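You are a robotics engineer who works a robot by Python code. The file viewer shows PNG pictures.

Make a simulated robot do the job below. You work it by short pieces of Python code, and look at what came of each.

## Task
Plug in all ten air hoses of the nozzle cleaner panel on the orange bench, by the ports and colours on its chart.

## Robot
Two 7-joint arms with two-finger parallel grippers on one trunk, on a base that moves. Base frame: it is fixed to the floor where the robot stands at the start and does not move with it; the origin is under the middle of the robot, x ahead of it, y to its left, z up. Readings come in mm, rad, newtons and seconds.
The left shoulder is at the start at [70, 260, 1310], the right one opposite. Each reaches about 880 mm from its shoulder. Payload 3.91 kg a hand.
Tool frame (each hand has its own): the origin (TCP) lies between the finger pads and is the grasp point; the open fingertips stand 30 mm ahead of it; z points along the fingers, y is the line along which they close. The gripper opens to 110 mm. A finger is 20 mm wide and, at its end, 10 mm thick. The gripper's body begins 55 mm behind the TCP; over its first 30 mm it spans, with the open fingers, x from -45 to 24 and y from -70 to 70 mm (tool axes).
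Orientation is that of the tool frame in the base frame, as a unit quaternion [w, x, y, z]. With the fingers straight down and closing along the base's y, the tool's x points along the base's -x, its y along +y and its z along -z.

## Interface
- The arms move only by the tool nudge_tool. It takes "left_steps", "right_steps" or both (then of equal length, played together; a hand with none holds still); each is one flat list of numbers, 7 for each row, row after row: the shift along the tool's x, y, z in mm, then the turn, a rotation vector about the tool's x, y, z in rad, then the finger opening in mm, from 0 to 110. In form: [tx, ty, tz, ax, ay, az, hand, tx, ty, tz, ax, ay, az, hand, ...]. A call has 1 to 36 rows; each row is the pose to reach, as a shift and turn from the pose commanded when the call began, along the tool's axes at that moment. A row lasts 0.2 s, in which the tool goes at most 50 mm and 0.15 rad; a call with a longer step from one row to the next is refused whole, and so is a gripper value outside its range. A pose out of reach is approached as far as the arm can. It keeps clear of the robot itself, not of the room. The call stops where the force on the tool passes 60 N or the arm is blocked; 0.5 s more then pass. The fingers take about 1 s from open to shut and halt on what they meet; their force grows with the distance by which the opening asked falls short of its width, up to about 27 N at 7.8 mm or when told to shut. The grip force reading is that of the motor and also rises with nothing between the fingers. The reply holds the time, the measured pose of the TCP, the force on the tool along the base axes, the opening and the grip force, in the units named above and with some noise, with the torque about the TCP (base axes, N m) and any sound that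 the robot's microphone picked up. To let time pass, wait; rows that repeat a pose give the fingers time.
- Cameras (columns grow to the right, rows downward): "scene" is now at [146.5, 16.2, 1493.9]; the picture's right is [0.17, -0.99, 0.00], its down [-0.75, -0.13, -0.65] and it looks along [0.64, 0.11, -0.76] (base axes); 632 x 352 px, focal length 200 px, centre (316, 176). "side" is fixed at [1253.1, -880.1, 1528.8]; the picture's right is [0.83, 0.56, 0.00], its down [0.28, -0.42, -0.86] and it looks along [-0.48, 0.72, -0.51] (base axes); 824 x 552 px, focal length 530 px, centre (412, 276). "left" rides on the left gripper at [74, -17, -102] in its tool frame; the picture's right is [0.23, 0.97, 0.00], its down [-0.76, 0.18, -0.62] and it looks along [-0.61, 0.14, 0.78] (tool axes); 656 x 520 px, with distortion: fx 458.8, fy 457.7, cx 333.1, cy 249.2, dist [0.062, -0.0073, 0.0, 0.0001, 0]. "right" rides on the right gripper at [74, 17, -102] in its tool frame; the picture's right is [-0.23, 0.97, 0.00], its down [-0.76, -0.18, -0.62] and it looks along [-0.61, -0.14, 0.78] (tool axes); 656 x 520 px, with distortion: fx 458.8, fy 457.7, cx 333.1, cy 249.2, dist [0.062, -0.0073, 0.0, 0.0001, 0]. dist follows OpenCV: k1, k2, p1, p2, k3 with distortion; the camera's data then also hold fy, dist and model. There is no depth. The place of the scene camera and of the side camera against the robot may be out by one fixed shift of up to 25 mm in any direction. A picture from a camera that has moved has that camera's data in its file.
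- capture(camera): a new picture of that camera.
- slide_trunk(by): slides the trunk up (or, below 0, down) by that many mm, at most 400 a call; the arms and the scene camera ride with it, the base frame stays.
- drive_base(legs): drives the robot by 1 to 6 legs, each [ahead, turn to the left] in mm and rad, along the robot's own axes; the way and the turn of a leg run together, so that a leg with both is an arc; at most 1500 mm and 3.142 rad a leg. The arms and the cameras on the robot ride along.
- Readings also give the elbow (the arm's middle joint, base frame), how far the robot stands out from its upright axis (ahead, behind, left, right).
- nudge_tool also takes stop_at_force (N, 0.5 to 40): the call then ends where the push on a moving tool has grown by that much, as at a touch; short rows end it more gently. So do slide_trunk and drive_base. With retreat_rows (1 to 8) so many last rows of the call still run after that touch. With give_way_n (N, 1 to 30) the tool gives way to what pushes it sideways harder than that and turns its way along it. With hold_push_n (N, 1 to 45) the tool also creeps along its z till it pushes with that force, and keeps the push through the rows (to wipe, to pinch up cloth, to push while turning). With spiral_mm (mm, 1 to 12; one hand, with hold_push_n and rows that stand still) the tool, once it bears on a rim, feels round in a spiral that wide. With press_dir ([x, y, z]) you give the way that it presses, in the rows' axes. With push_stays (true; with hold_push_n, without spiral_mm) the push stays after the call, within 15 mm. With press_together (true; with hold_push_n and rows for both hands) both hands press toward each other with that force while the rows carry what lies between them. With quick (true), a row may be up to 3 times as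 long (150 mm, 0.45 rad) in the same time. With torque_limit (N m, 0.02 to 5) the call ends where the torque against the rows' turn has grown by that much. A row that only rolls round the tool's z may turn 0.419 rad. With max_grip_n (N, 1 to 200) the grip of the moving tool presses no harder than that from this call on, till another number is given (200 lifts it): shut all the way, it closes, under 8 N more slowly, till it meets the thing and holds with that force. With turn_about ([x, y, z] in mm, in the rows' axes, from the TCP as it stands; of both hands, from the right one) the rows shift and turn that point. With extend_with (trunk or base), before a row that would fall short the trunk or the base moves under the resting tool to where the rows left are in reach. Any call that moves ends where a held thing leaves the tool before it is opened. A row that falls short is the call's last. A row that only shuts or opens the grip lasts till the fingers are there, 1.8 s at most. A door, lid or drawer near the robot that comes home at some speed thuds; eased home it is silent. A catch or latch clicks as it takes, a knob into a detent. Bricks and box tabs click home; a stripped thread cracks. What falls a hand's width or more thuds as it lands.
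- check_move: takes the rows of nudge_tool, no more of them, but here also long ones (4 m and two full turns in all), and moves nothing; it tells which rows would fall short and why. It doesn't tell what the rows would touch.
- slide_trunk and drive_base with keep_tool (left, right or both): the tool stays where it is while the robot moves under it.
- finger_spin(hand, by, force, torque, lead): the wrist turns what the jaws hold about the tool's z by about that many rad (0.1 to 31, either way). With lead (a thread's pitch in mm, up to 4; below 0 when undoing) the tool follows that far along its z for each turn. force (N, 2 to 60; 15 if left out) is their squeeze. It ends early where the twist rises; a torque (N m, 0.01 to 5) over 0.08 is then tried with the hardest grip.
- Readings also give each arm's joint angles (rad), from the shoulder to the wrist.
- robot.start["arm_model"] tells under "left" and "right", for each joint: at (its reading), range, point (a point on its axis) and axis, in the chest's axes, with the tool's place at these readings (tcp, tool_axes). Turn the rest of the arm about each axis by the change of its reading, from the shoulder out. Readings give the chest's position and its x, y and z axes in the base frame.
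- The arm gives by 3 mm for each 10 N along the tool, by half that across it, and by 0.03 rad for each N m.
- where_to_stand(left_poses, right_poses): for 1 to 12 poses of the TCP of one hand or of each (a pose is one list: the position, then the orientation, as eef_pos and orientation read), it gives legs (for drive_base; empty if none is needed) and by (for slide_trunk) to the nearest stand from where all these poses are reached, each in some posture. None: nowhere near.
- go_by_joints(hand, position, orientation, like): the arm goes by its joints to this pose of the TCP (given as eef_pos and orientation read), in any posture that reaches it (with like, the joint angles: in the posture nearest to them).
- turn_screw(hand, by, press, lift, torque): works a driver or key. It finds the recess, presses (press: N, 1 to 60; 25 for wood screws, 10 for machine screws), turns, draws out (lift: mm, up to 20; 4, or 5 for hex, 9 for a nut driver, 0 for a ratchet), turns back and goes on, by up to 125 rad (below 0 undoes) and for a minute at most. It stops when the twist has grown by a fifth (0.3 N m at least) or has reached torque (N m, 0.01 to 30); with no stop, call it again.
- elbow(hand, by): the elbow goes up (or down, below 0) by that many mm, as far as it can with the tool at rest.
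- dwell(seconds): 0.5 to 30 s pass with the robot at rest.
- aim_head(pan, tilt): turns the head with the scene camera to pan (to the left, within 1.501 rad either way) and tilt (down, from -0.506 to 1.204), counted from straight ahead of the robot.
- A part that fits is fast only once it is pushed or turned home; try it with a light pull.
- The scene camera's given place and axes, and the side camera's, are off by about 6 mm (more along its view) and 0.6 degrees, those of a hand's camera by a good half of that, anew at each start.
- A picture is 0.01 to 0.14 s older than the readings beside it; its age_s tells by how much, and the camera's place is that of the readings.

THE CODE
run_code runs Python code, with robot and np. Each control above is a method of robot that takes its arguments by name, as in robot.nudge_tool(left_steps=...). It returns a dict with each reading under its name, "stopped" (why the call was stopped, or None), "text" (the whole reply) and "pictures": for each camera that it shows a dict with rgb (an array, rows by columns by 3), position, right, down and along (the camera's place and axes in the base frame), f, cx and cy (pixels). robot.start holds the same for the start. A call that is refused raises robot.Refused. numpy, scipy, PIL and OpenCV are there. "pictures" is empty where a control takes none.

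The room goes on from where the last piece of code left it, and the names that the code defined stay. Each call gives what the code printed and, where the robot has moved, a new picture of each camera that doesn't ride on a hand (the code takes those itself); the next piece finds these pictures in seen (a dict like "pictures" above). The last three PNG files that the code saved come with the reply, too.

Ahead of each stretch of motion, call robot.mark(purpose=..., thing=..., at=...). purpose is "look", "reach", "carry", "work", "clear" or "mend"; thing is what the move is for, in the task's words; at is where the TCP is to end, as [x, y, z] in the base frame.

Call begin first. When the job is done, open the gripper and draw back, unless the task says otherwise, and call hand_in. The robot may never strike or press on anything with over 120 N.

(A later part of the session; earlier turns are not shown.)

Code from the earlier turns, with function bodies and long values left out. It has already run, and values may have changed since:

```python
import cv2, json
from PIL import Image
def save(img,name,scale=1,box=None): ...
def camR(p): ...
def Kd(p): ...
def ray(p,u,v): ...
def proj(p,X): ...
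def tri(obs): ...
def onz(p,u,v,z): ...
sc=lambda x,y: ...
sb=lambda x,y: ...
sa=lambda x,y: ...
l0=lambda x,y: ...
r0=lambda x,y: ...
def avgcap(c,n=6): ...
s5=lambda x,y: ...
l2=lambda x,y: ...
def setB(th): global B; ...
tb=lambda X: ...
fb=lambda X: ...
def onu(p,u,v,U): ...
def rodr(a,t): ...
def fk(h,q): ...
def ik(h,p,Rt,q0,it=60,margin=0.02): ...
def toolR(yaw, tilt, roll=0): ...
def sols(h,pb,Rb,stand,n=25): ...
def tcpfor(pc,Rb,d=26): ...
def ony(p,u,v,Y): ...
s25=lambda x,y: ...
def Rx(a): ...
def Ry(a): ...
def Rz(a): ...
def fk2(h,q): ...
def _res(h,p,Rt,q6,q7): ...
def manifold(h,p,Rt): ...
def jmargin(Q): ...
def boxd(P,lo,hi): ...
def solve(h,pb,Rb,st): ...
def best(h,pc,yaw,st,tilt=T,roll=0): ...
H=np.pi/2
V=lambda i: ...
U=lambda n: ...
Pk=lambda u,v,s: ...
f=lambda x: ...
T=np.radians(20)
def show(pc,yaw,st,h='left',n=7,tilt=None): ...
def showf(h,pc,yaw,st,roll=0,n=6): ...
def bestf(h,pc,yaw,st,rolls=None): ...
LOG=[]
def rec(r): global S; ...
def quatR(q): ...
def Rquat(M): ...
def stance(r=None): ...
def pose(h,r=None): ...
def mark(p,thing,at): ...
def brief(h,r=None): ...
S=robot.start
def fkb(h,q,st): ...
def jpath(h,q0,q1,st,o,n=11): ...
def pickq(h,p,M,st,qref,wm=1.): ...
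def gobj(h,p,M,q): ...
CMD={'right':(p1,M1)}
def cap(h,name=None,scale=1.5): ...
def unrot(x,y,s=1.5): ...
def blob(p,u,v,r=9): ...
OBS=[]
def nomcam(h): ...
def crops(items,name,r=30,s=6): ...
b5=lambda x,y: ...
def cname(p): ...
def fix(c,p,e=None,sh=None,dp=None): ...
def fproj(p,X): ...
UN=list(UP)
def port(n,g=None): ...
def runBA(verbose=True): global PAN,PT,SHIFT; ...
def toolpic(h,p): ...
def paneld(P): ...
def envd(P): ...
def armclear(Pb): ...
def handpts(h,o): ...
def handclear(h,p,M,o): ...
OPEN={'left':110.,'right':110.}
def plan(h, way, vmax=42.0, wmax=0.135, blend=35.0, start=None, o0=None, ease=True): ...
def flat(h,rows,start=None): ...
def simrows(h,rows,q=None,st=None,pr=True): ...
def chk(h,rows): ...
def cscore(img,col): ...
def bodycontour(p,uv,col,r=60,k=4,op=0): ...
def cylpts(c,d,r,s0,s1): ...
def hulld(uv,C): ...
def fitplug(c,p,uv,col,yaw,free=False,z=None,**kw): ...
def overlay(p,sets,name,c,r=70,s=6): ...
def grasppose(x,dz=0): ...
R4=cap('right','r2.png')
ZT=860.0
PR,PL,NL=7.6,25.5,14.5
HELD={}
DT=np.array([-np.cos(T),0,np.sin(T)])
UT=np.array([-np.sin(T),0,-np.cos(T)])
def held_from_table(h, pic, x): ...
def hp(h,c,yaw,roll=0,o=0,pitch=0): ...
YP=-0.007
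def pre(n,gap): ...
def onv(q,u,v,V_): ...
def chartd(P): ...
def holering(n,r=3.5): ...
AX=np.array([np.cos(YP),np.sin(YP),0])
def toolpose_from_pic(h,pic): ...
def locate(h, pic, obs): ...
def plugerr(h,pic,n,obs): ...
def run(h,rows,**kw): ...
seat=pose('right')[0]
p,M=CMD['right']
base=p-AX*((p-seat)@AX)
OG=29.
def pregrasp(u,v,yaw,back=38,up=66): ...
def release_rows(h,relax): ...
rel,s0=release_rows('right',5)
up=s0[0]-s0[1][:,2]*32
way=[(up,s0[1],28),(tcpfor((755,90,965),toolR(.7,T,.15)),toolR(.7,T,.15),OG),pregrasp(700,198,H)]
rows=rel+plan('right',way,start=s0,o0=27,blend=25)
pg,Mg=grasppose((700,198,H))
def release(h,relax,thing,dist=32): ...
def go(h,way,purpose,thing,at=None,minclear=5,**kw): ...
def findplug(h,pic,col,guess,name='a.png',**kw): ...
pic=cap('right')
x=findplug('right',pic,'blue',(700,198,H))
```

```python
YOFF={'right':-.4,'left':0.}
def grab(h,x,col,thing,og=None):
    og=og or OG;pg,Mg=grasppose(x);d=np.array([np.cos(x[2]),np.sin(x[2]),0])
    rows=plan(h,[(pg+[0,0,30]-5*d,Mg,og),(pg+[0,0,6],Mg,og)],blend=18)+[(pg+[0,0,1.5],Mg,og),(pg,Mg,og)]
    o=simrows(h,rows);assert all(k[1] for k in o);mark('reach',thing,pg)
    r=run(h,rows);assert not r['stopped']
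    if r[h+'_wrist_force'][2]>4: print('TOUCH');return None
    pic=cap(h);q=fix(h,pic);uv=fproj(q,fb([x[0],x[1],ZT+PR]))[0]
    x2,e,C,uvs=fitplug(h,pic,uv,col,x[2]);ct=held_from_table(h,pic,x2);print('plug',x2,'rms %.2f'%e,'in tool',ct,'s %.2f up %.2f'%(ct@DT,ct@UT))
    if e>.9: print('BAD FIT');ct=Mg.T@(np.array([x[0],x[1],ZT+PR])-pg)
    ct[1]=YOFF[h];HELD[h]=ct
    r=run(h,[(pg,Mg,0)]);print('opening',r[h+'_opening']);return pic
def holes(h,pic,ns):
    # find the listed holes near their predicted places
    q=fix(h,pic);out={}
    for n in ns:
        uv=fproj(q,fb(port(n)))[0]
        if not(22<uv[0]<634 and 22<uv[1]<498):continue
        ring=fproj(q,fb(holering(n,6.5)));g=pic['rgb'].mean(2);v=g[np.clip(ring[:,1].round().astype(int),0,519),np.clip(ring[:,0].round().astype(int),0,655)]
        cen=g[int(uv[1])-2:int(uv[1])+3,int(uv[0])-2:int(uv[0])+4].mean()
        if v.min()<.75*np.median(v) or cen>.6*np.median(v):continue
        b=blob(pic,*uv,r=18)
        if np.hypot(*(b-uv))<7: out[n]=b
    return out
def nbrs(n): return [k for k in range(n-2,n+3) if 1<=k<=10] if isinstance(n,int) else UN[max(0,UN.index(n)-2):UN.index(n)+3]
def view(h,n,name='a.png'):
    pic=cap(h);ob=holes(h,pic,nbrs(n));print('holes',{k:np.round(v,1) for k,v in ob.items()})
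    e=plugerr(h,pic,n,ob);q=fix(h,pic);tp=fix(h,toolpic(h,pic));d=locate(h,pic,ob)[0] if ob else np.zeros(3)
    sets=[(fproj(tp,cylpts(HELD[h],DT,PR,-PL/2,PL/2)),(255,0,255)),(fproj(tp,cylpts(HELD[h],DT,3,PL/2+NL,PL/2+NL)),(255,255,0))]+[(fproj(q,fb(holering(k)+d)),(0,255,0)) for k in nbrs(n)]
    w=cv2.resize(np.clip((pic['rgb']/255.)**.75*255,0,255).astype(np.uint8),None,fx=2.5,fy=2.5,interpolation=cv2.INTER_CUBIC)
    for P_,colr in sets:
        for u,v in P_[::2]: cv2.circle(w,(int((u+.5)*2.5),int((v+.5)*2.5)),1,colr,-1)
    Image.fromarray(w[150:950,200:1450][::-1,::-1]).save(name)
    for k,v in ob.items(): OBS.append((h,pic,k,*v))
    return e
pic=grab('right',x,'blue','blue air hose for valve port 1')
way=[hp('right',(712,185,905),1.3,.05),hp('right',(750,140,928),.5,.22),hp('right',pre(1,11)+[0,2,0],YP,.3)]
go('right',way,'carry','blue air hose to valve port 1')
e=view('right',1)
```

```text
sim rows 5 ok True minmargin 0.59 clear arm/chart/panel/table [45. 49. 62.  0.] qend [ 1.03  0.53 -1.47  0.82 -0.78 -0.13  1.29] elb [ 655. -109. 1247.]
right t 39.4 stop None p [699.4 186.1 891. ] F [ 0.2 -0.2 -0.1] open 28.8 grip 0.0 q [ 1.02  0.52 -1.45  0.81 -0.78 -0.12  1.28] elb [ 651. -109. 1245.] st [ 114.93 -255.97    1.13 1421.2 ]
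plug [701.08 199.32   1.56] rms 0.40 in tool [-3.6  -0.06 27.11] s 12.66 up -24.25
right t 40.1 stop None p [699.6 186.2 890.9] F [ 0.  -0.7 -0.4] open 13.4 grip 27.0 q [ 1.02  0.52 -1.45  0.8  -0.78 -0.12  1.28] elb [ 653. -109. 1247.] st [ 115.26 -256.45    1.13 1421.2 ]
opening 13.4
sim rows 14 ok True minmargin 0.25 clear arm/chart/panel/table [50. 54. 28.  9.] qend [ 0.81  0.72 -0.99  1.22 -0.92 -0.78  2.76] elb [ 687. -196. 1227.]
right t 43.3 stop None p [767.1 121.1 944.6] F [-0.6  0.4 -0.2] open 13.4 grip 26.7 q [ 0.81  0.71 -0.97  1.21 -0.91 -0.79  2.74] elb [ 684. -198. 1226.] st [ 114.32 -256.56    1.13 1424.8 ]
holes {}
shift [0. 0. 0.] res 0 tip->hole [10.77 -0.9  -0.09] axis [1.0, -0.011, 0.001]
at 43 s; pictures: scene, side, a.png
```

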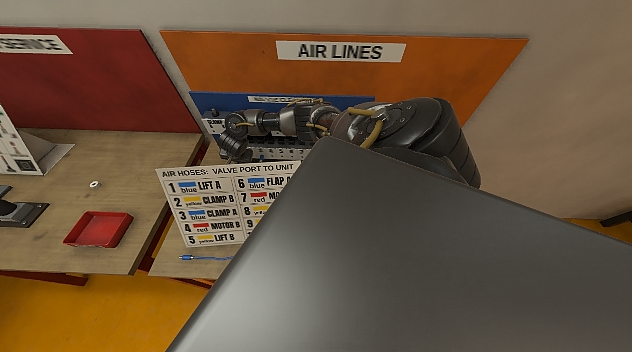

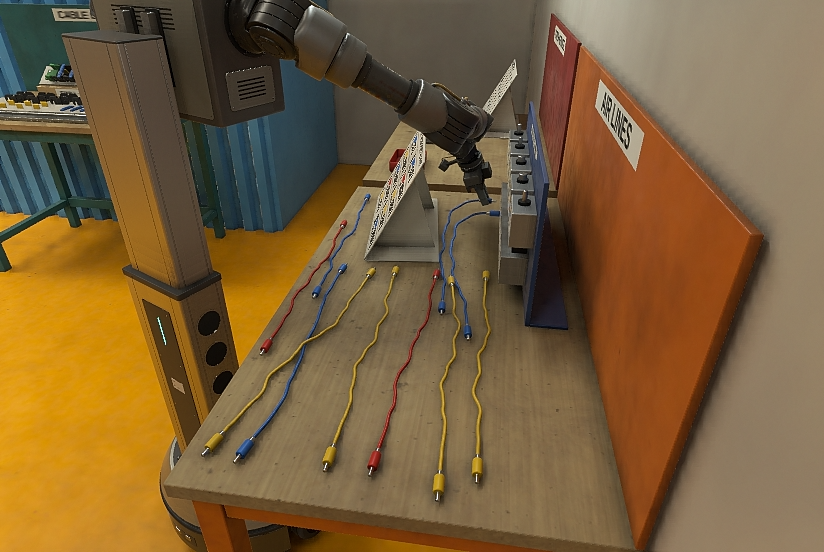

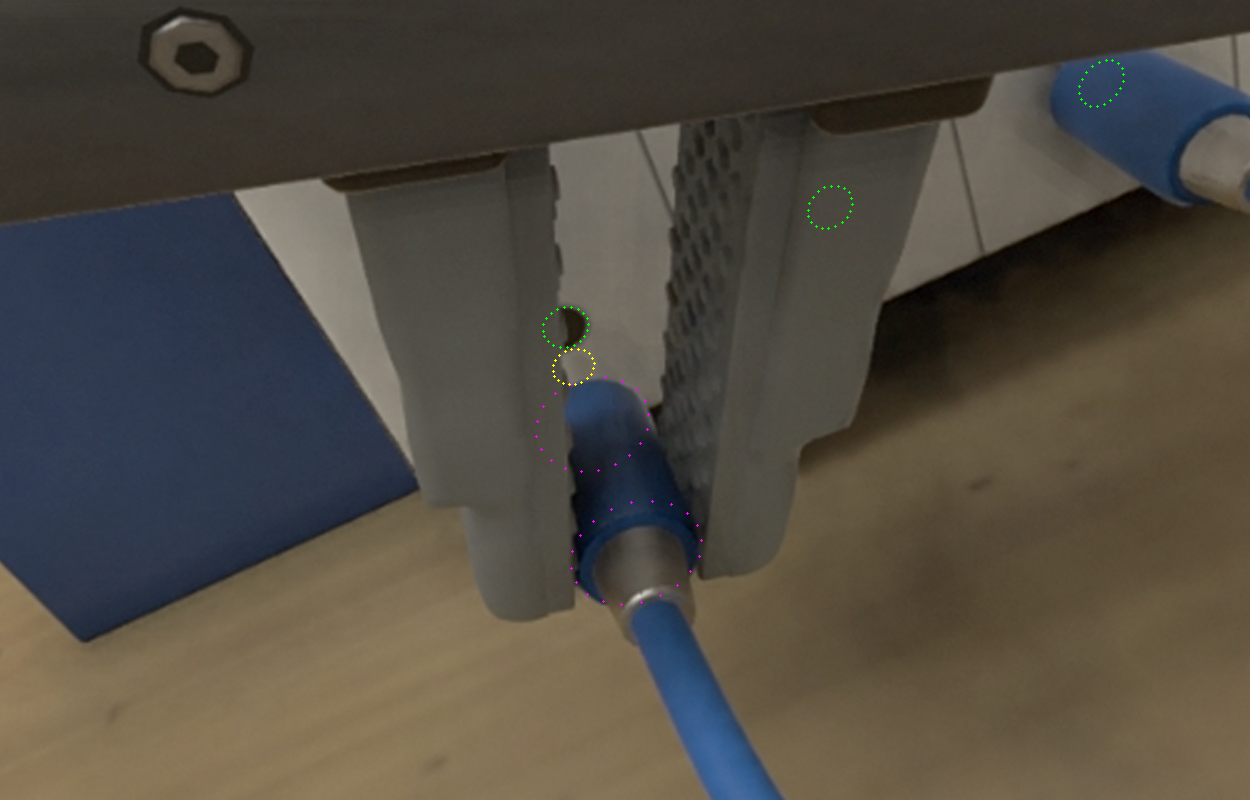

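```python
def insert(h,e,thing,deep=20.,fmax=20):
    global FACE
    p,M=CMD[h];FACE=p+e;mark('work',thing,FACE+13.3*AX)
    g=e@AX;ss=[s for s in(-12,-7) if s>-g+3]+[-4,-2,0,2,5,8.5,12,15,17.5,deep]
    r=run(h,[(FACE+AX*s,M,0) for s in ss],stop_at_force=fmax);d=pose(h)[0]-FACE;print('depth',d.round(2),'heard',r.get('heard'))
    return r
def pull(h,want=4.5):
    p,M=CMD[h];pm=pose(h)[0];F=tb(S[h+'_wrist_force'])@AX;neutral=p-AX*((p-pm)@AX)
    r=run(h,[(neutral+AX*s,M,0) for s in (0,-want*.68,-want*.68)]);F=tb(r[h+'_wrist_force'])@AX;mv=(pose(h)[0]-pm)@AX
    print('pull %.1f N, moved %.1f mm'%(F,mv));return F>2 and mv>-1.8,want*.68
def seatit(h,e,thing):
    r=insert(h,e,thing)
    if 'snap' in str(r.get('heard')) and not r['stopped']:
        ok,rl=pull(h);print('HOLDS' if ok else 'CHECK');return ok
    print('NO SNAP');return False
ok=seatit('right',e,'plug blue air hose into valve port 1')
pic=cap('right','r.png');save(cap('side')['rgb'],'b.png',4,(350,170,550,400))
```

```text
right t 46.1 stop None p [790.  120.1 946.1] F [-11.9  -4.   -0.8] open 13.4 grip 27.1 q [ 0.83  0.71 -0.96  1.11 -0.89 -0.71  2.65] elb [ 684. -192. 1232.] st [ 113.29 -258.73    1.13 1425.3 ]
{'heard': 'snap'}
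depth [13.01 -0.41  0.65] heard snap
right t 46.8 stop None p [790.5 119.5 945.3] F [7.1 2.1 0.7] open 13.4 grip 27.5 q [ 0.81  0.72 -0.96  1.14 -0.87 -0.74  2.67] elb [ 686. -197. 1231.] st [ 115.97 -258.23    1.13 1425.5 ]
pull 7.1 N, moved 0.5 mm
HOLDS
at 47 s; pictures: scene, side, r.png, b.png
```

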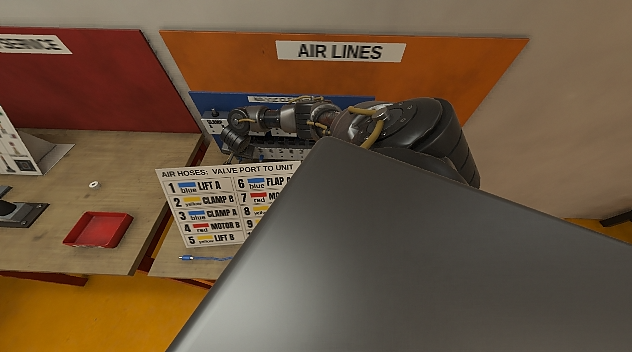

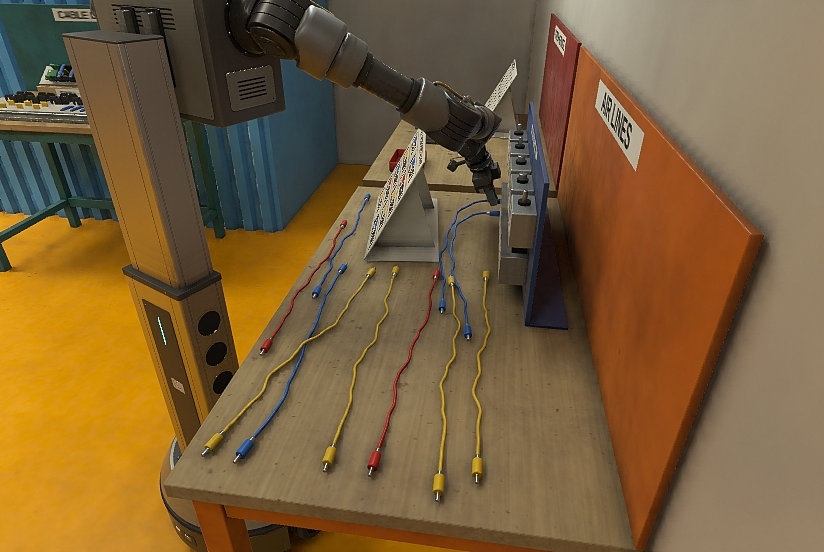

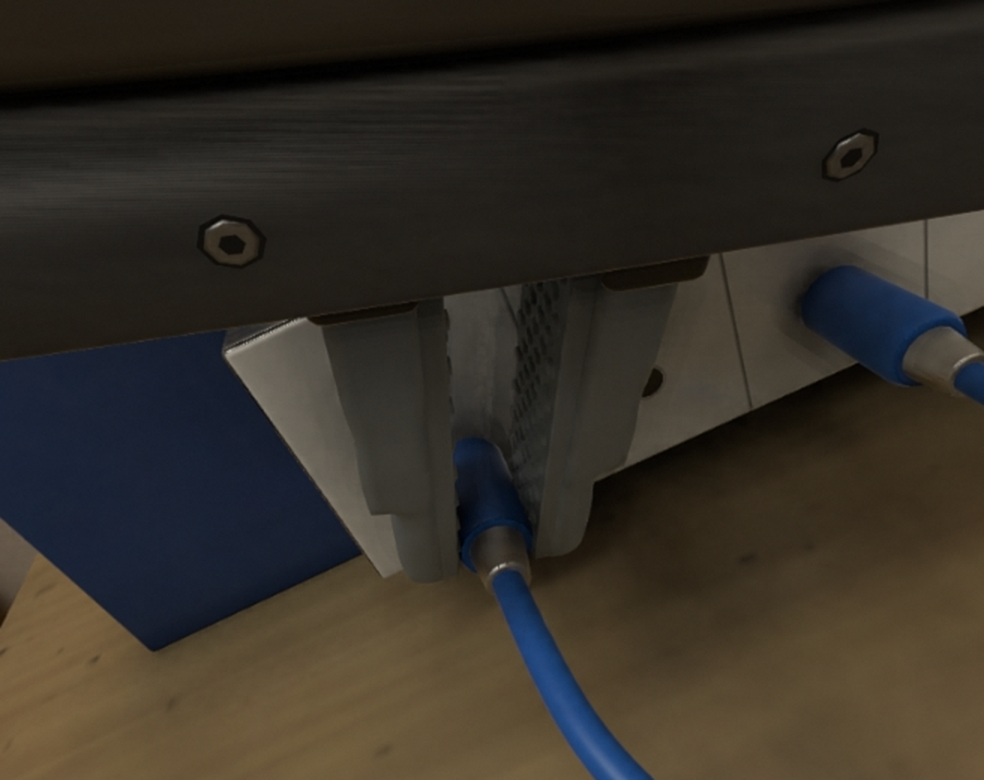

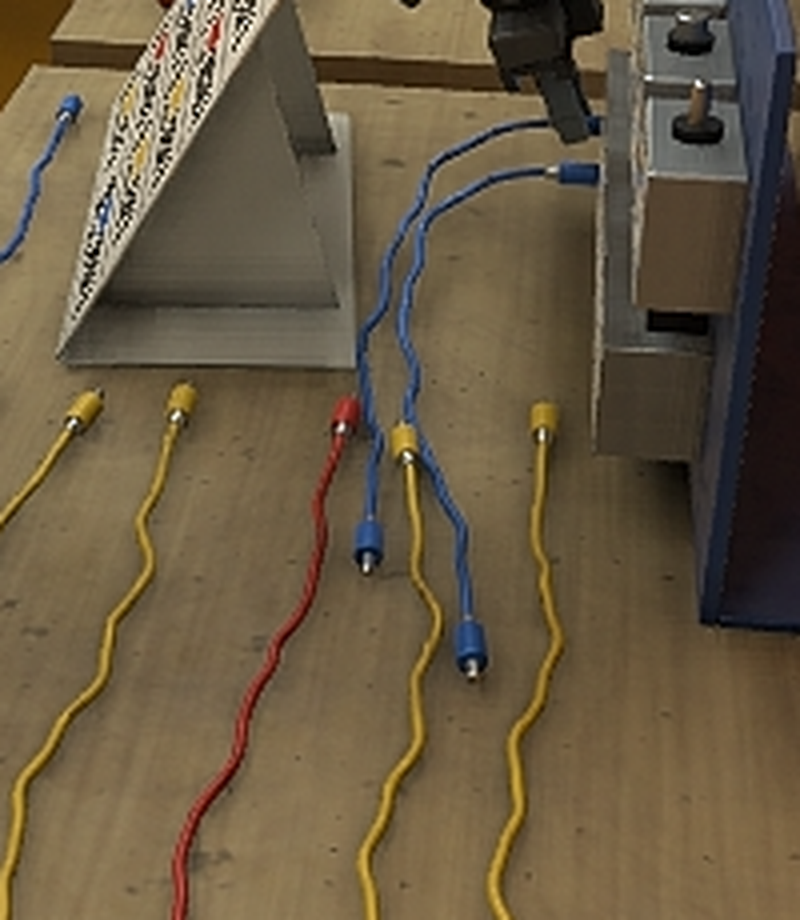

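```python
def pull(h,want=3.5):
    p,M=CMD[h];pm=pose(h)[0];neutral=p-AX*((p-pm)@AX)
    r=run(h,[(neutral+AX*s,M,0) for s in (0,-want*.6,-want*.6)]);F=tb(r[h+'_wrist_force'])@AX;mv=(pose(h)[0]-pm)@AX
    print('pull %.1f N, moved %.1f mm'%(F,mv));return F>2 and mv>-1.8,want*.6
def letgo(h,thing,**kw): return release(h,float(np.clip((tb(S[h+'_wrist_force'])@AX)*.55,0,5)),thing,**kw)
letgo('right','blue air hose in valve port 1')
def W(c,yaw,roll=0,o=None): 
    M=toolR(yaw,T,roll);return (tcpfor(c,M),M,OG if o is None else o)
way=[W((760,60,985),.5,.2),W((735,-120,985),1.1,.05),W((690,-265,970),1.45),pregrasp(568,-227,H)]
rows=plan('right',way);o=simrows('right',rows,pr=2);chk('right',rows)
pg,Mg=grasppose((568,-227,H));simrows('right',[(pg,Mg,OG)],q=o[-1][0])
```

```text
right t 48.6 stop None p [780.3 110.2 974. ] F [ 1.3 -0.1 -0.5] open 26.5 grip 0.1 q [ 0.81  0.76 -0.91  1.26 -1.02 -0.79  2.77] elb [ 694. -207. 1238.] st [ 113.92 -258.59    1.13 1424.9 ]
[777. 104. 978.] [ 0.81  0.78 -0.92  1.31 -1.02 -0.77  2.74] True [65. 64. 17. 81.]
[771.  89. 987.] [ 0.8   0.84 -0.92  1.39 -1.06 -0.72  2.68] True [66. 53. 21. 90.]
[764.  75. 995.] [ 0.8   0.89 -0.93  1.47 -1.08 -0.68  2.61] True [67. 44. 26. 99.]
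[ 758.   60. 1004.] [ 0.79  0.94 -0.94  1.54 -1.1  -0.63  2.54] True [ 70.  35.  31. 108.]
[ 753.   35. 1009.] [ 0.76  1.01 -0.94  1.63 -1.1  -0.59  2.46] True [ 70.  29.  36. 113.]
[ 748.   -1. 1009.] [ 0.7   1.11 -0.95  1.74 -1.05 -0.55  2.36] True [ 67.  26.  37. 114.]
[ 743.  -38. 1009.] [ 0.64  1.2  -0.96  1.83 -0.98 -0.51  2.25] True [ 63.  23.  38. 115.]
[ 739.  -75. 1009.] [ 0.56  1.3  -0.97  1.91 -0.89 -0.47  2.12] True [ 59.  23.  39. 115.]
[ 734. -112. 1009.] [ 0.49  1.4  -1.    1.97 -0.78 -0.43  1.97] True [ 60.  39.  41. 116.]
[ 725. -151. 1007.] [ 0.39  1.5  -1.04  2.03 -0.63 -0.4   1.83] True [ 70.  45.  48. 114.]
[ 714. -188. 1003.] [ 0.3   1.59 -1.11  2.08 -0.44 -0.38  1.68] True [ 88.  47.  58. 111.]
[ 703. -226.  999.] [ 0.21  1.66 -1.2   2.11 -0.25 -0.34  1.52] True [107.  75.  69. 107.]
[ 689. -262.  995.] [ 0.14  1.71 -1.31  2.13 -0.07 -0.31  1.35] True [115. 104.  83. 103.]
[ 655. -275.  984.] [ 0.1   1.68 -1.38  2.18  0.04 -0.38  1.23] True [138. 102. 117.  92.]
[ 617. -276.  973.] [ 0.07  1.62 -1.43  2.23  0.12 -0.48  1.13] True [145.  94. 155.  81.]
[ 579. -277.  961.] [ 0.03  1.55 -1.47  2.28  0.22 -0.57  1.01] True [149.  92. 188.  70.]
[ 568. -277.  958.] [ 0.02  1.52 -1.48  2.29  0.25 -0.6   0.97] True [151.  93. 198.  66.]
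sim rows 17 ok True minmargin 0.23 clear arm/chart/panel/table [59. 23. 17. 66.] qend [ 0.02  1.52 -1.48  2.29  0.25 -0.6   0.97] elb [ 720. -466. 1375.]
every row is in reach
sim rows 1 ok True minmargin 0.42 clear arm/chart/panel/table [103.  53. 194.   0.] qend [ 0.08  1.33 -1.42  2.09  0.1  -0.61  1.04] elb [ 710. -449. 1306.]
at 49 s; pictures: scene, side
```

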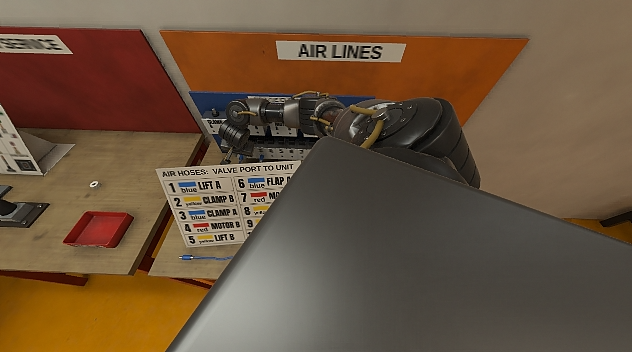

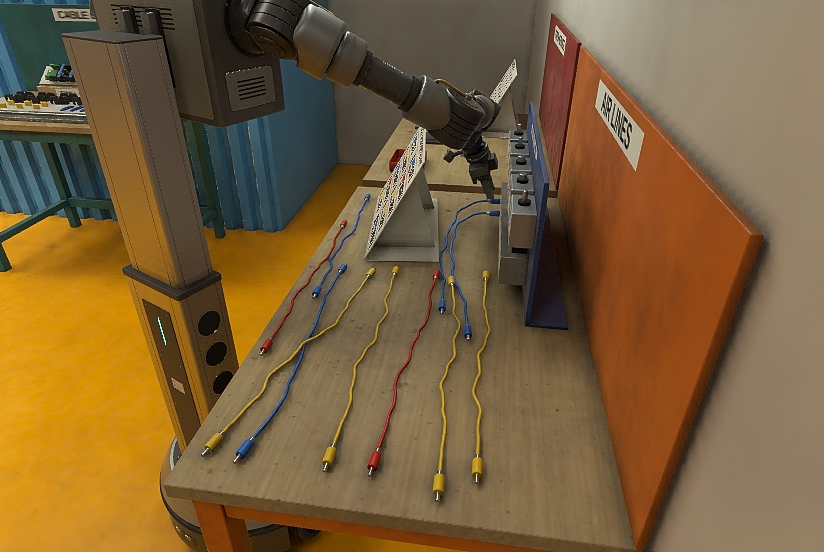

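```python
way=[W((762,65,972),.7,.15),W((745,-110,975),1.3,.03),W((690,-265,965),1.5),pregrasp(568,-227,H)]
go('right',way,'reach','yellow air hose for valve port 2',at=pg)
pic=cap('right');x=findplug('right',pic,'yellow',(568,-227,H))
```

```text
sim rows 18 ok True minmargin 0.23 clear arm/chart/panel/table [64. 47. 16. 66.] qend [ 0.07  1.52 -1.54  2.29  0.26 -0.6   0.97] elb [ 721. -465. 1375.]
right t 52.5 stop None p [ 566.5 -276.6  957.7] F [-1.1 -0.2 -0.2] open 28.4 grip 0.1 q [ 0.02  1.52 -1.49  2.3   0.27 -0.61  0.96] elb [ 722. -463. 1375.] st [ 114.4  -258.04    1.13 1424.2 ]
plug [ 568.66 -227.15    1.57] rms 0.51
at 53 s; pictures: scene, side, a.png
```

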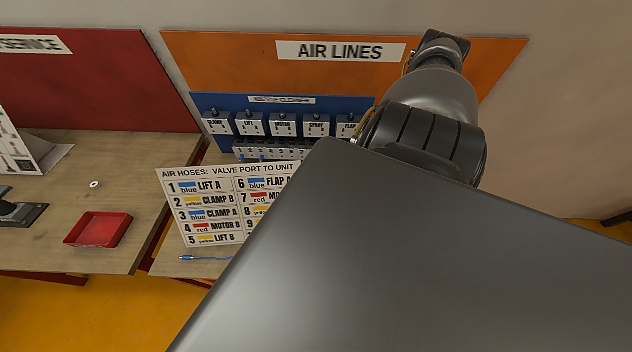

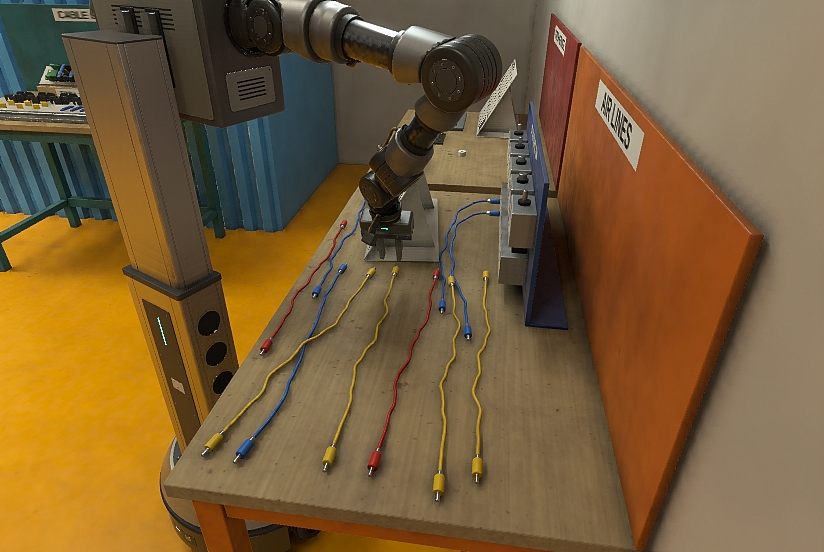

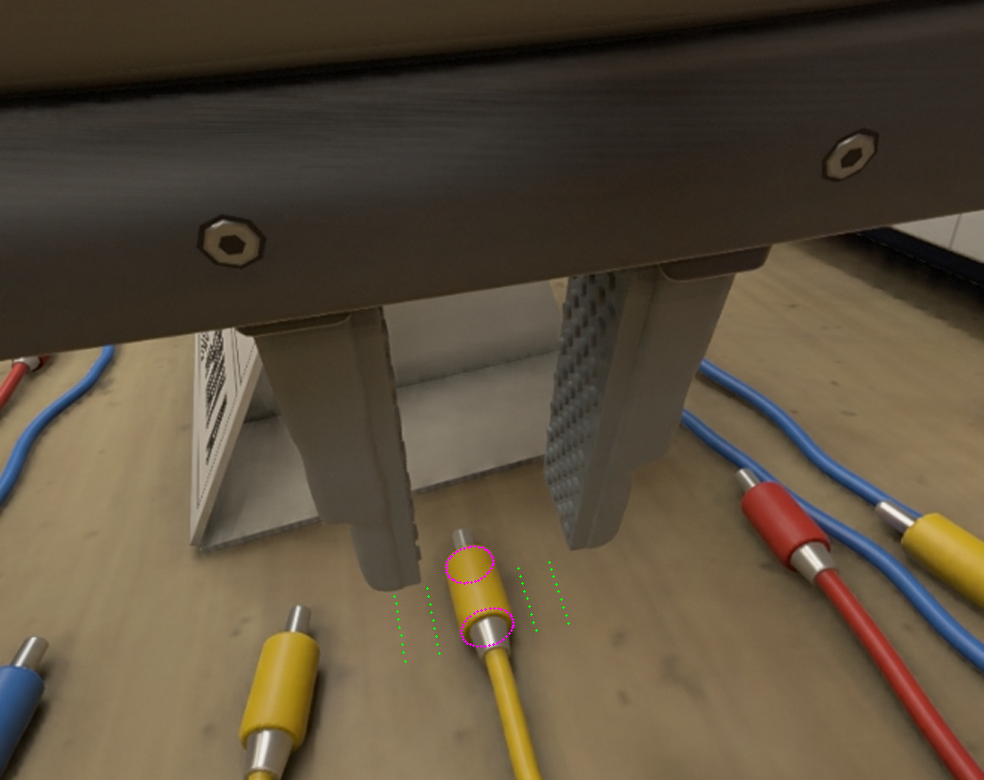

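```python
KN={}
KN['yel1 L']=fitplug('right',pic,unrot(281,685),'yellow',1.3)[0];print(KN)
pic=grab('right',x,'yellow','yellow air hose for valve port 2')
h='right'
way=[hp(h,(585,-232,925),1.5),hp(h,(715,-225,985),1.35),hp(h,(750,-80,990),1.25,.03),hp(h,(758,70,975),.75,.15),hp(h,(768,86,945),.25,.27),hp(h,pre(2,11)+[0,2,0],YP,.32)]
go('right',way,'carry','yellow air hose to valve port 2',vmax=36)
e=view('right',2)
```

```text
{'yel1 L': array([ 511.85, -244.85,    1.42])}
sim rows 5 ok True minmargin 0.26 clear arm/chart/panel/table [103.  52. 193.   0.] qend [ 0.1   1.33 -1.44  2.1   0.11 -0.61  1.04] elb [ 711. -448. 1306.]
right t 54.0 stop None p [ 567.5 -238.6  891.8] F [ 0.5  0.8 -0.2] open 28.4 grip 0.1 q [ 0.15  1.33 -1.52  2.1   0.13 -0.62  1.05] elb [ 714. -447. 1306.] st [ 115.25 -256.23    1.13 1425.2 ]
plug [ 567.29 -229.12    1.55] rms 1.14 in tool [-0.71 -1.34 25.54] s 9.40 up -23.76
BAD FIT
right t 54.7 stop None p [ 567.5 -238.6  891.8] F [ 0.1 -0.4  0.2] open 13.8 grip 27.0 q [ 0.16  1.33 -1.52  2.1   0.13 -0.62  1.05] elb [ 714. -447. 1306.] st [ 114.86 -256.6     1.13 1425.2 ]
opening 13.8
sim rows 21 ok True minmargin 0.23 clear arm/chart/panel/table [45. 43. 26. 17.] qend [ 0.69  0.82 -0.92  1.39 -0.9  -0.79  2.77] elb [ 697. -245. 1225.]
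(resync)
right t 56.6 stop stopped in row 8 (right hand): the held thing left the tool; the commanded pose is now the measured one p [ 702.5 -229.4 1005. ] F [-0.   0.1 -0.3] open 0.0 grip 21.2 q [ 0.3   1.68 -1.29  2.13 -0.26 -0.35  1.5 ] elb [ 723. -461. 1438.] st [ 113.74 -258.5     1.13 1424.6 ]
Traceback (most recent call last):
  File "code39", line 7, in <module>
    go('right',way,'carry','yellow air hose to valve port 2',vmax=36)
    ~~^^^^^^^^^^^^^^^^^^^^^^^^^^^^^^^^^^^^^^^^^^^^^^^^^^^^^^^^^^^^^^^
  File "code34", line 14, in go
    r=run(h,rows[i:i+36]);assert not r['stopped']
                                 ^^^^^^^^^^^^^^^^
AssertionError
at 57 s; pictures: scene, side
```

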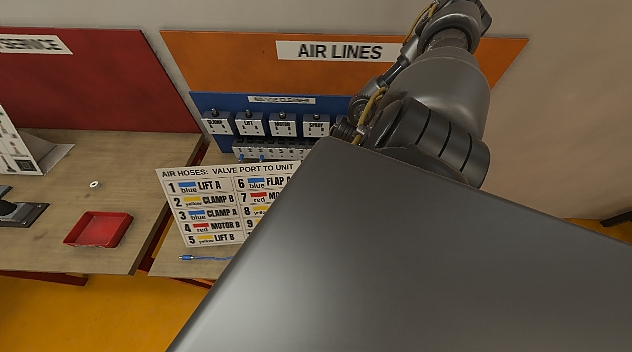

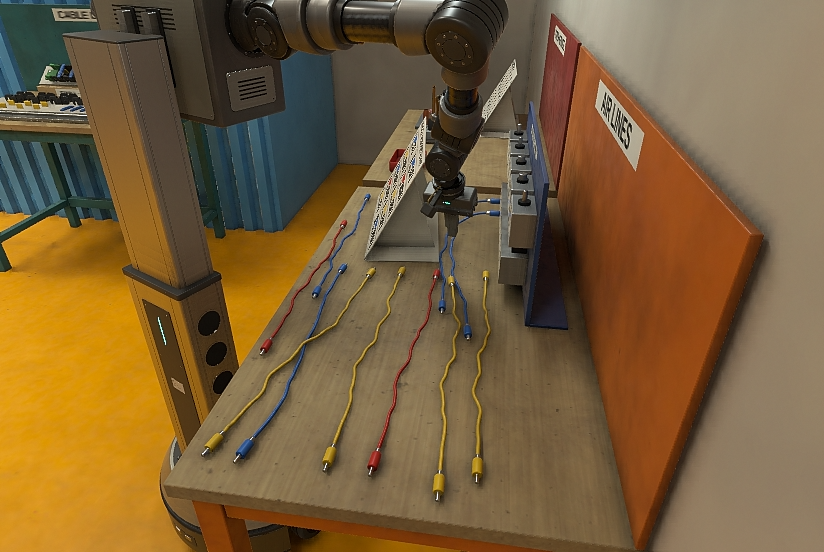

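```python
print(LOG[-1]['text'][-300:])
tp=fix('right',toolpic('right',pic))
uv=fproj(tp,HELD['right'])[0];print(HELD['right'],HELD['right']@DT,HELD['right']@UT)
C=bodycontour(pic,uv,'yellow')
a=overlay(pic,[(C,(0,255,0)),(fproj(tp,cylpts(HELD['right'],DT,PR,-PL/2,PL/2)),(255,0,255))],None,uv,r=90,s=4)
b=overlay(R4,[(fproj(tp,cylpts(HELD['right'],DT,PR,-PL/2,PL/2)),(255,0,255))],None,uv,r=90,s=4)
Image.fromarray(np.hstack([a,b])).save('a.png')
save(cap('side')['rgb'],'b.png',4,(330,170,530,400))
```

```text
]
stands out: [638.0, 284.0, 399.0, 708.0]
chest position: [213.3, -185.1, 1424.6]
chest axes: [[0.003, 1.0, 0.0006], [-1.0, 0.003, 0.0002], [0.0001, -0.0006, 1.0]]
head pan, tilt: [-1.098, 0.951]
stopped in row 8 (right hand): the held thing left the tool; the commanded pose is now the measured one
[-3.29 -0.4  26.9 ] 12.289917683469668 -24.15010035419789
at 57 s; pictures: a.png, b.png
```

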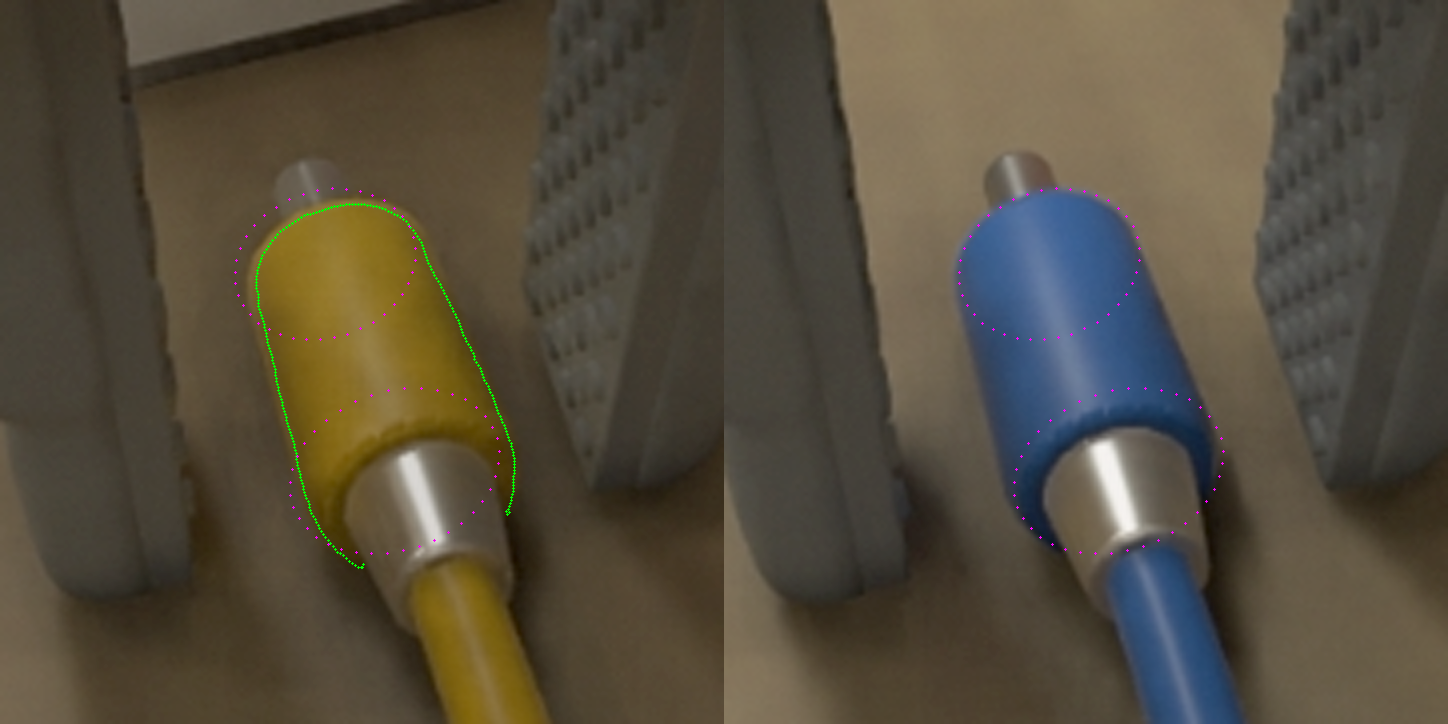

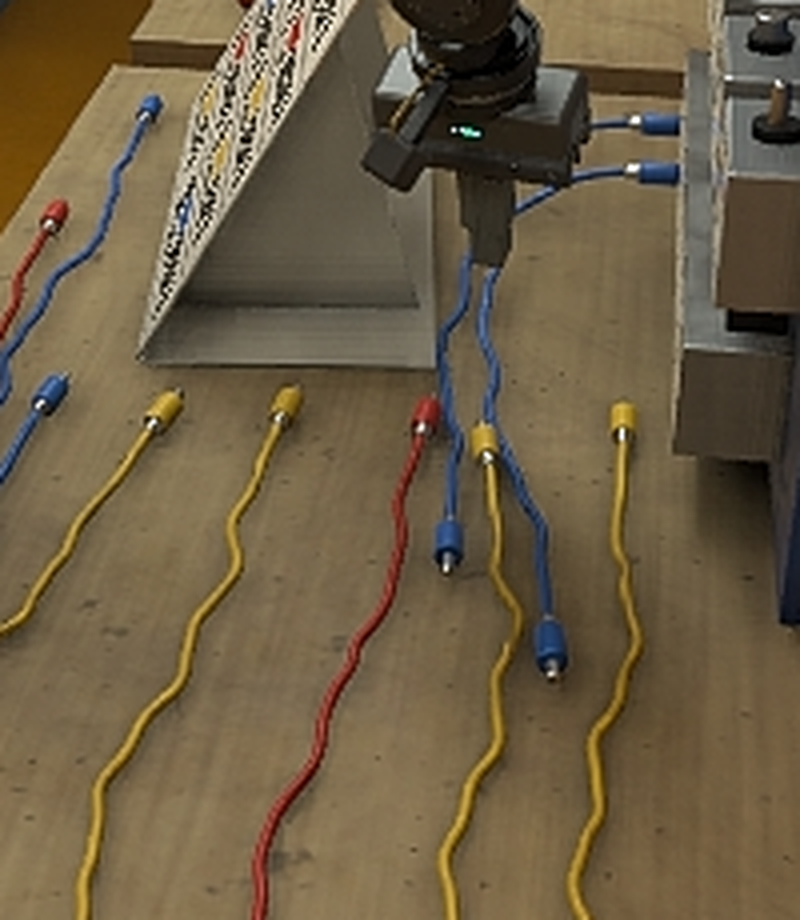

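```python
YT=0.47
def cscore(img,col):
    a=img.astype(np.float32)+4;r,g,b=a[...,0],a[...,1],a[...,2]
    if col=='blue': return (b-r)/(b+r)-0.05
    if col=='red': return (r-g)/(r+g)-0.30
    return (g-b)/(g+b)-YT
for YT in (.47,.42,.38,.35):
    print(YT,fitplug('right',pic,uv,'yellow',H)[:2],fitplug('right',pic,uv,'yellow',H,free=True)[:2])
YT=.39
T=np.radians(16);DT=np.array([-np.cos(T),0,np.sin(T)]);UT=np.array([-np.sin(T),0,-np.cos(T)])
BACK=1.5;DG=(890.2-ZT-PR)/np.cos(T);print(DG)
SDn=cap('side');qs=fix('side',SDn)
def sidept(x,y,box=(330,170),s=4,z=None): return tb(onz(qs,box[0]+x/s-.5+.5/s,box[1]+y/s-.5+.5/s,z or ZT+PR))
g=sidept(287,402);print(g,sidept(278,425))
def go(h,way,purpose,thing,at=None,minclear=4,rows=None,**kw):
    rows=rows or plan(h,way,**kw);o=simrows(h,rows)
    assert all(x[1] for x in o),'IK fails'
    assert min(min(x[2:5]) for x in o)>minclear,'clearance'
    for i in range(0,len(rows),36):
        t=robot.check_move(**{h+'_steps':flat(h,rows[i:i+36])})['text'];assert t.startswith('every row'),t
        mark(purpose,thing,rows[-1][0] if at is None else at)
        r=run(h,rows[i:i+36]);assert not r['stopped']
    return r
OPEN['right']=0
go('right',[pregrasp(g[0],g[1],1.5)],'mend','yellow air hose that slipped',at=grasppose((g[0],g[1],1.5))[0])
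pic=cap('right');x=findplug('right',pic,'yellow',(g[0],g[1],1.5))
```

```text
0.47 (array([ 567.29, -229.12,    1.55]), np.float64(1.1424570294244236)) (array([ 567.28, -228.56,    1.56,    7.32,   25.43]), np.float64(0.4380800702562572))
0.42 (array([ 567.25, -228.98,    1.56]), np.float64(0.7246706763696115)) (array([ 567.25, -228.68,    1.56,    7.44,   25.48]), np.float64(0.41376496160191545))
0.38 (array([ 567.22, -228.85,    1.56]), np.float64(0.48635328172197584)) (array([ 567.23, -228.74,    1.56,    7.54,   25.55]), np.float64(0.42860621011674643))
0.35 (array([ 567.21, -228.77,    1.56]), np.float64(0.5983486111413542)) (array([ 567.21, -228.83,    1.56,    7.61,   25.81]), np.float64(0.5503067031328961))
23.510767250472252
[ 583.46 -220.08  867.6 ] [ 582.56 -248.2   867.6 ]
sim rows 5 ok True minmargin 0.23 clear arm/chart/panel/table [111.  70.  86.  65.] qend [ 0.16  1.52 -1.47  2.29 -0.   -0.67  1.2 ] elb [ 723. -459. 1374.]
right t 58.5 stop None p [ 580.5 -267.7  955.4] F [0.1 0.4 0.7] open 29.0 grip 0.1 q [ 0.14  1.51 -1.46  2.29  0.01 -0.67  1.19] elb [ 726. -458. 1375.] st [ 115.14 -257.4     1.13 1424.1 ]
plug [ 584.83 -227.55    1.5 ] rms 0.53
at 58 s; pictures: scene, side, a.png
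```

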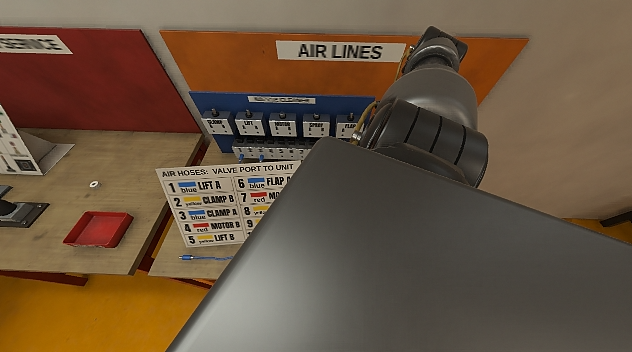

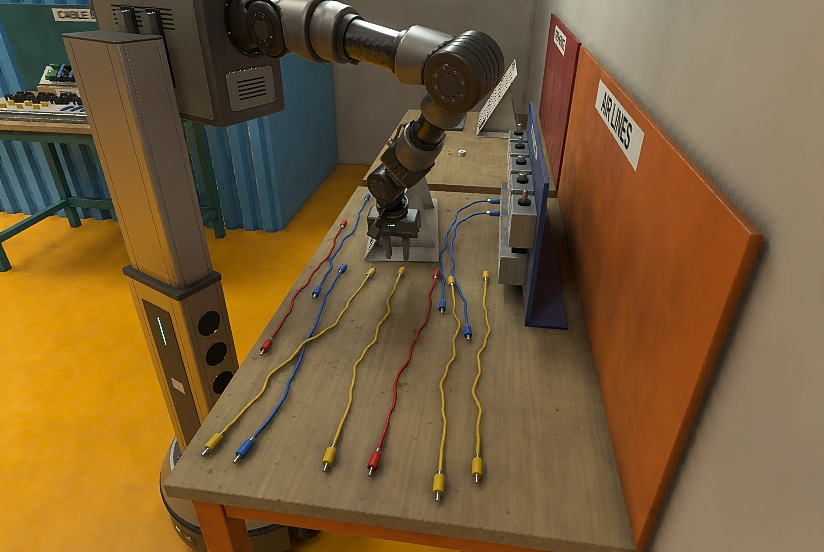

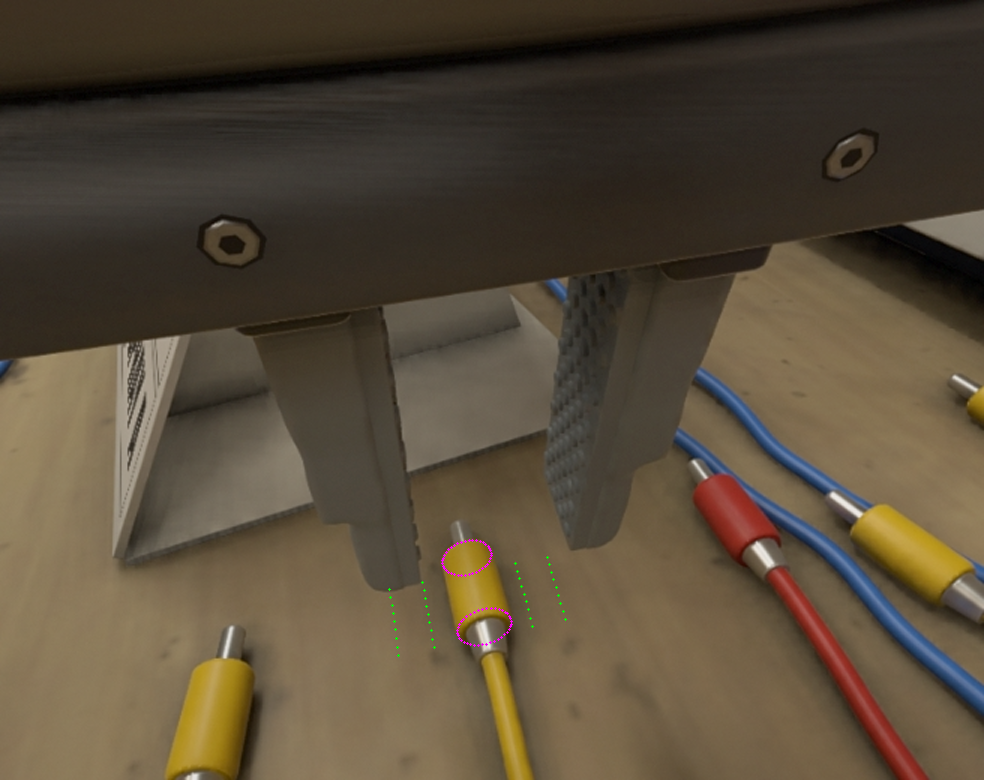

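```python
YT=.38
def grab(h,x,col,thing,og=None,purpose='reach'):
    global GP
    og=og or OG;pg,Mg=grasppose(x);d=np.array([np.cos(x[2]),np.sin(x[2]),0])
    rows=plan(h,[(pg+[0,0,30]-5*d,Mg,og),(pg+[0,0,7],Mg,og)],blend=18)+[(pg+[0,0,2.5],Mg,og),(pg,Mg,og)]
    o=simrows(h,rows);assert all(k[1] for k in o);mark(purpose,thing,pg)
    r=run(h,rows);assert not r['stopped']
    Fz=r[h+'_wrist_force'][2];zt=pose(h)[0][2];print('Fz',Fz,'z',zt)
    GP=pic=cap(h)
    if Fz>7 or zt>892.3: print('BLOCKED');return None
    q=fix(h,pic);uv=fproj(q,fb([x[0],x[1],ZT+PR]))[0]
    x2,e,C,uvs=fitplug(h,pic,uv,col,x[2]);ct=held_from_table(h,pic,x2);print('plug',x2,'rms %.2f'%e,'in tool',ct,'s %.2f up %.2f'%(ct@DT,ct@UT))
    if e>.9: print('BAD FIT');ct=Mg.T@(np.array([x[0],x[1],ZT+PR])-pg)
    dz=-.6 if Fz<1 else max(0,Fz-2.5)*.3
    ct=ct-dz*UT;ct[1]=YOFF[h];HELD[h]=ct
    r=run(h,[(pg+[0,0,dz],Mg,0)]);print('opening',r[h+'_opening']);return pic
def inhand(h,name='a.png',pics=None):
    out=[]
    for pic in pics or [cap(h)]:
        tp=fix(h,toolpic(h,pic));out.append(overlay(pic,[(fproj(tp,cylpts(HELD[h],DT,PR,-PL/2,PL/2)),(255,0,255)),(fproj(tp,cylpts(HELD[h],DT,3,PL/2+NL,PL/2+NL)),(255,255,0))],None,fproj(tp,HELD[h])[0],r=70,s=4))
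    Image.fromarray(np.hstack(out)).save(name)
pic=grab('right',x,'yellow','yellow air hose for valve port 2',purpose='mend')
pc=cap('right')
go(h,[hp(h,(590,-230,915),1.5)],'carry','yellow air hose to valve port 2',vmax=12)
inhand(h,pics=[pic,pc,cap(h)])
```

```text
sim rows 5 ok True minmargin 0.27 clear arm/chart/panel/table [ 86.  50. 177.  -1.] qend [ 0.18  1.33 -1.43  2.08 -0.07 -0.65  1.23] elb [ 716. -438. 1308.]
right t 59.6 stop None p [ 583.3 -236.6  891.1] F [-0.2 -0.4  5.5] open 28.6 grip 0.1 q [ 0.17  1.33 -1.42  2.09 -0.07 -0.65  1.23] elb [ 714. -438. 1306.] st [ 114.57 -257.68    1.13 1424.2 ]
Fz 5.5 z 891.1
plug [ 584.22 -230.25    1.49] rms 0.70 in tool [-0.53  0.13 24.33] s 7.21 up -23.24
right t 60.4 stop None p [ 583.3 -236.6  891.1] F [ 0.4 -0.8  3.8] open 13.7 grip 26.9 q [ 0.17  1.33 -1.42  2.09 -0.07 -0.65  1.23] elb [ 714. -438. 1306.] st [ 114.65 -257.5     1.13 1424.1 ]
opening 13.7
sim rows 6 ok True minmargin 0.29 clear arm/chart/panel/table [ 87.  47. 175.   5.] qend [ 0.21  1.45 -1.4   2.22 -0.15 -0.67  1.3 ] elb [ 724. -447. 1350.]
right t 62.1 stop None p [ 587.8 -237.8  938.5] F [0.2 0.8 0.3] open 13.5 grip 27.3 q [ 0.2   1.45 -1.39  2.22 -0.15 -0.67  1.29] elb [ 725. -445. 1349.] st [ 115.23 -257.44    1.13 1424.1 ]
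at 62 s; pictures: scene, side, a.png
```

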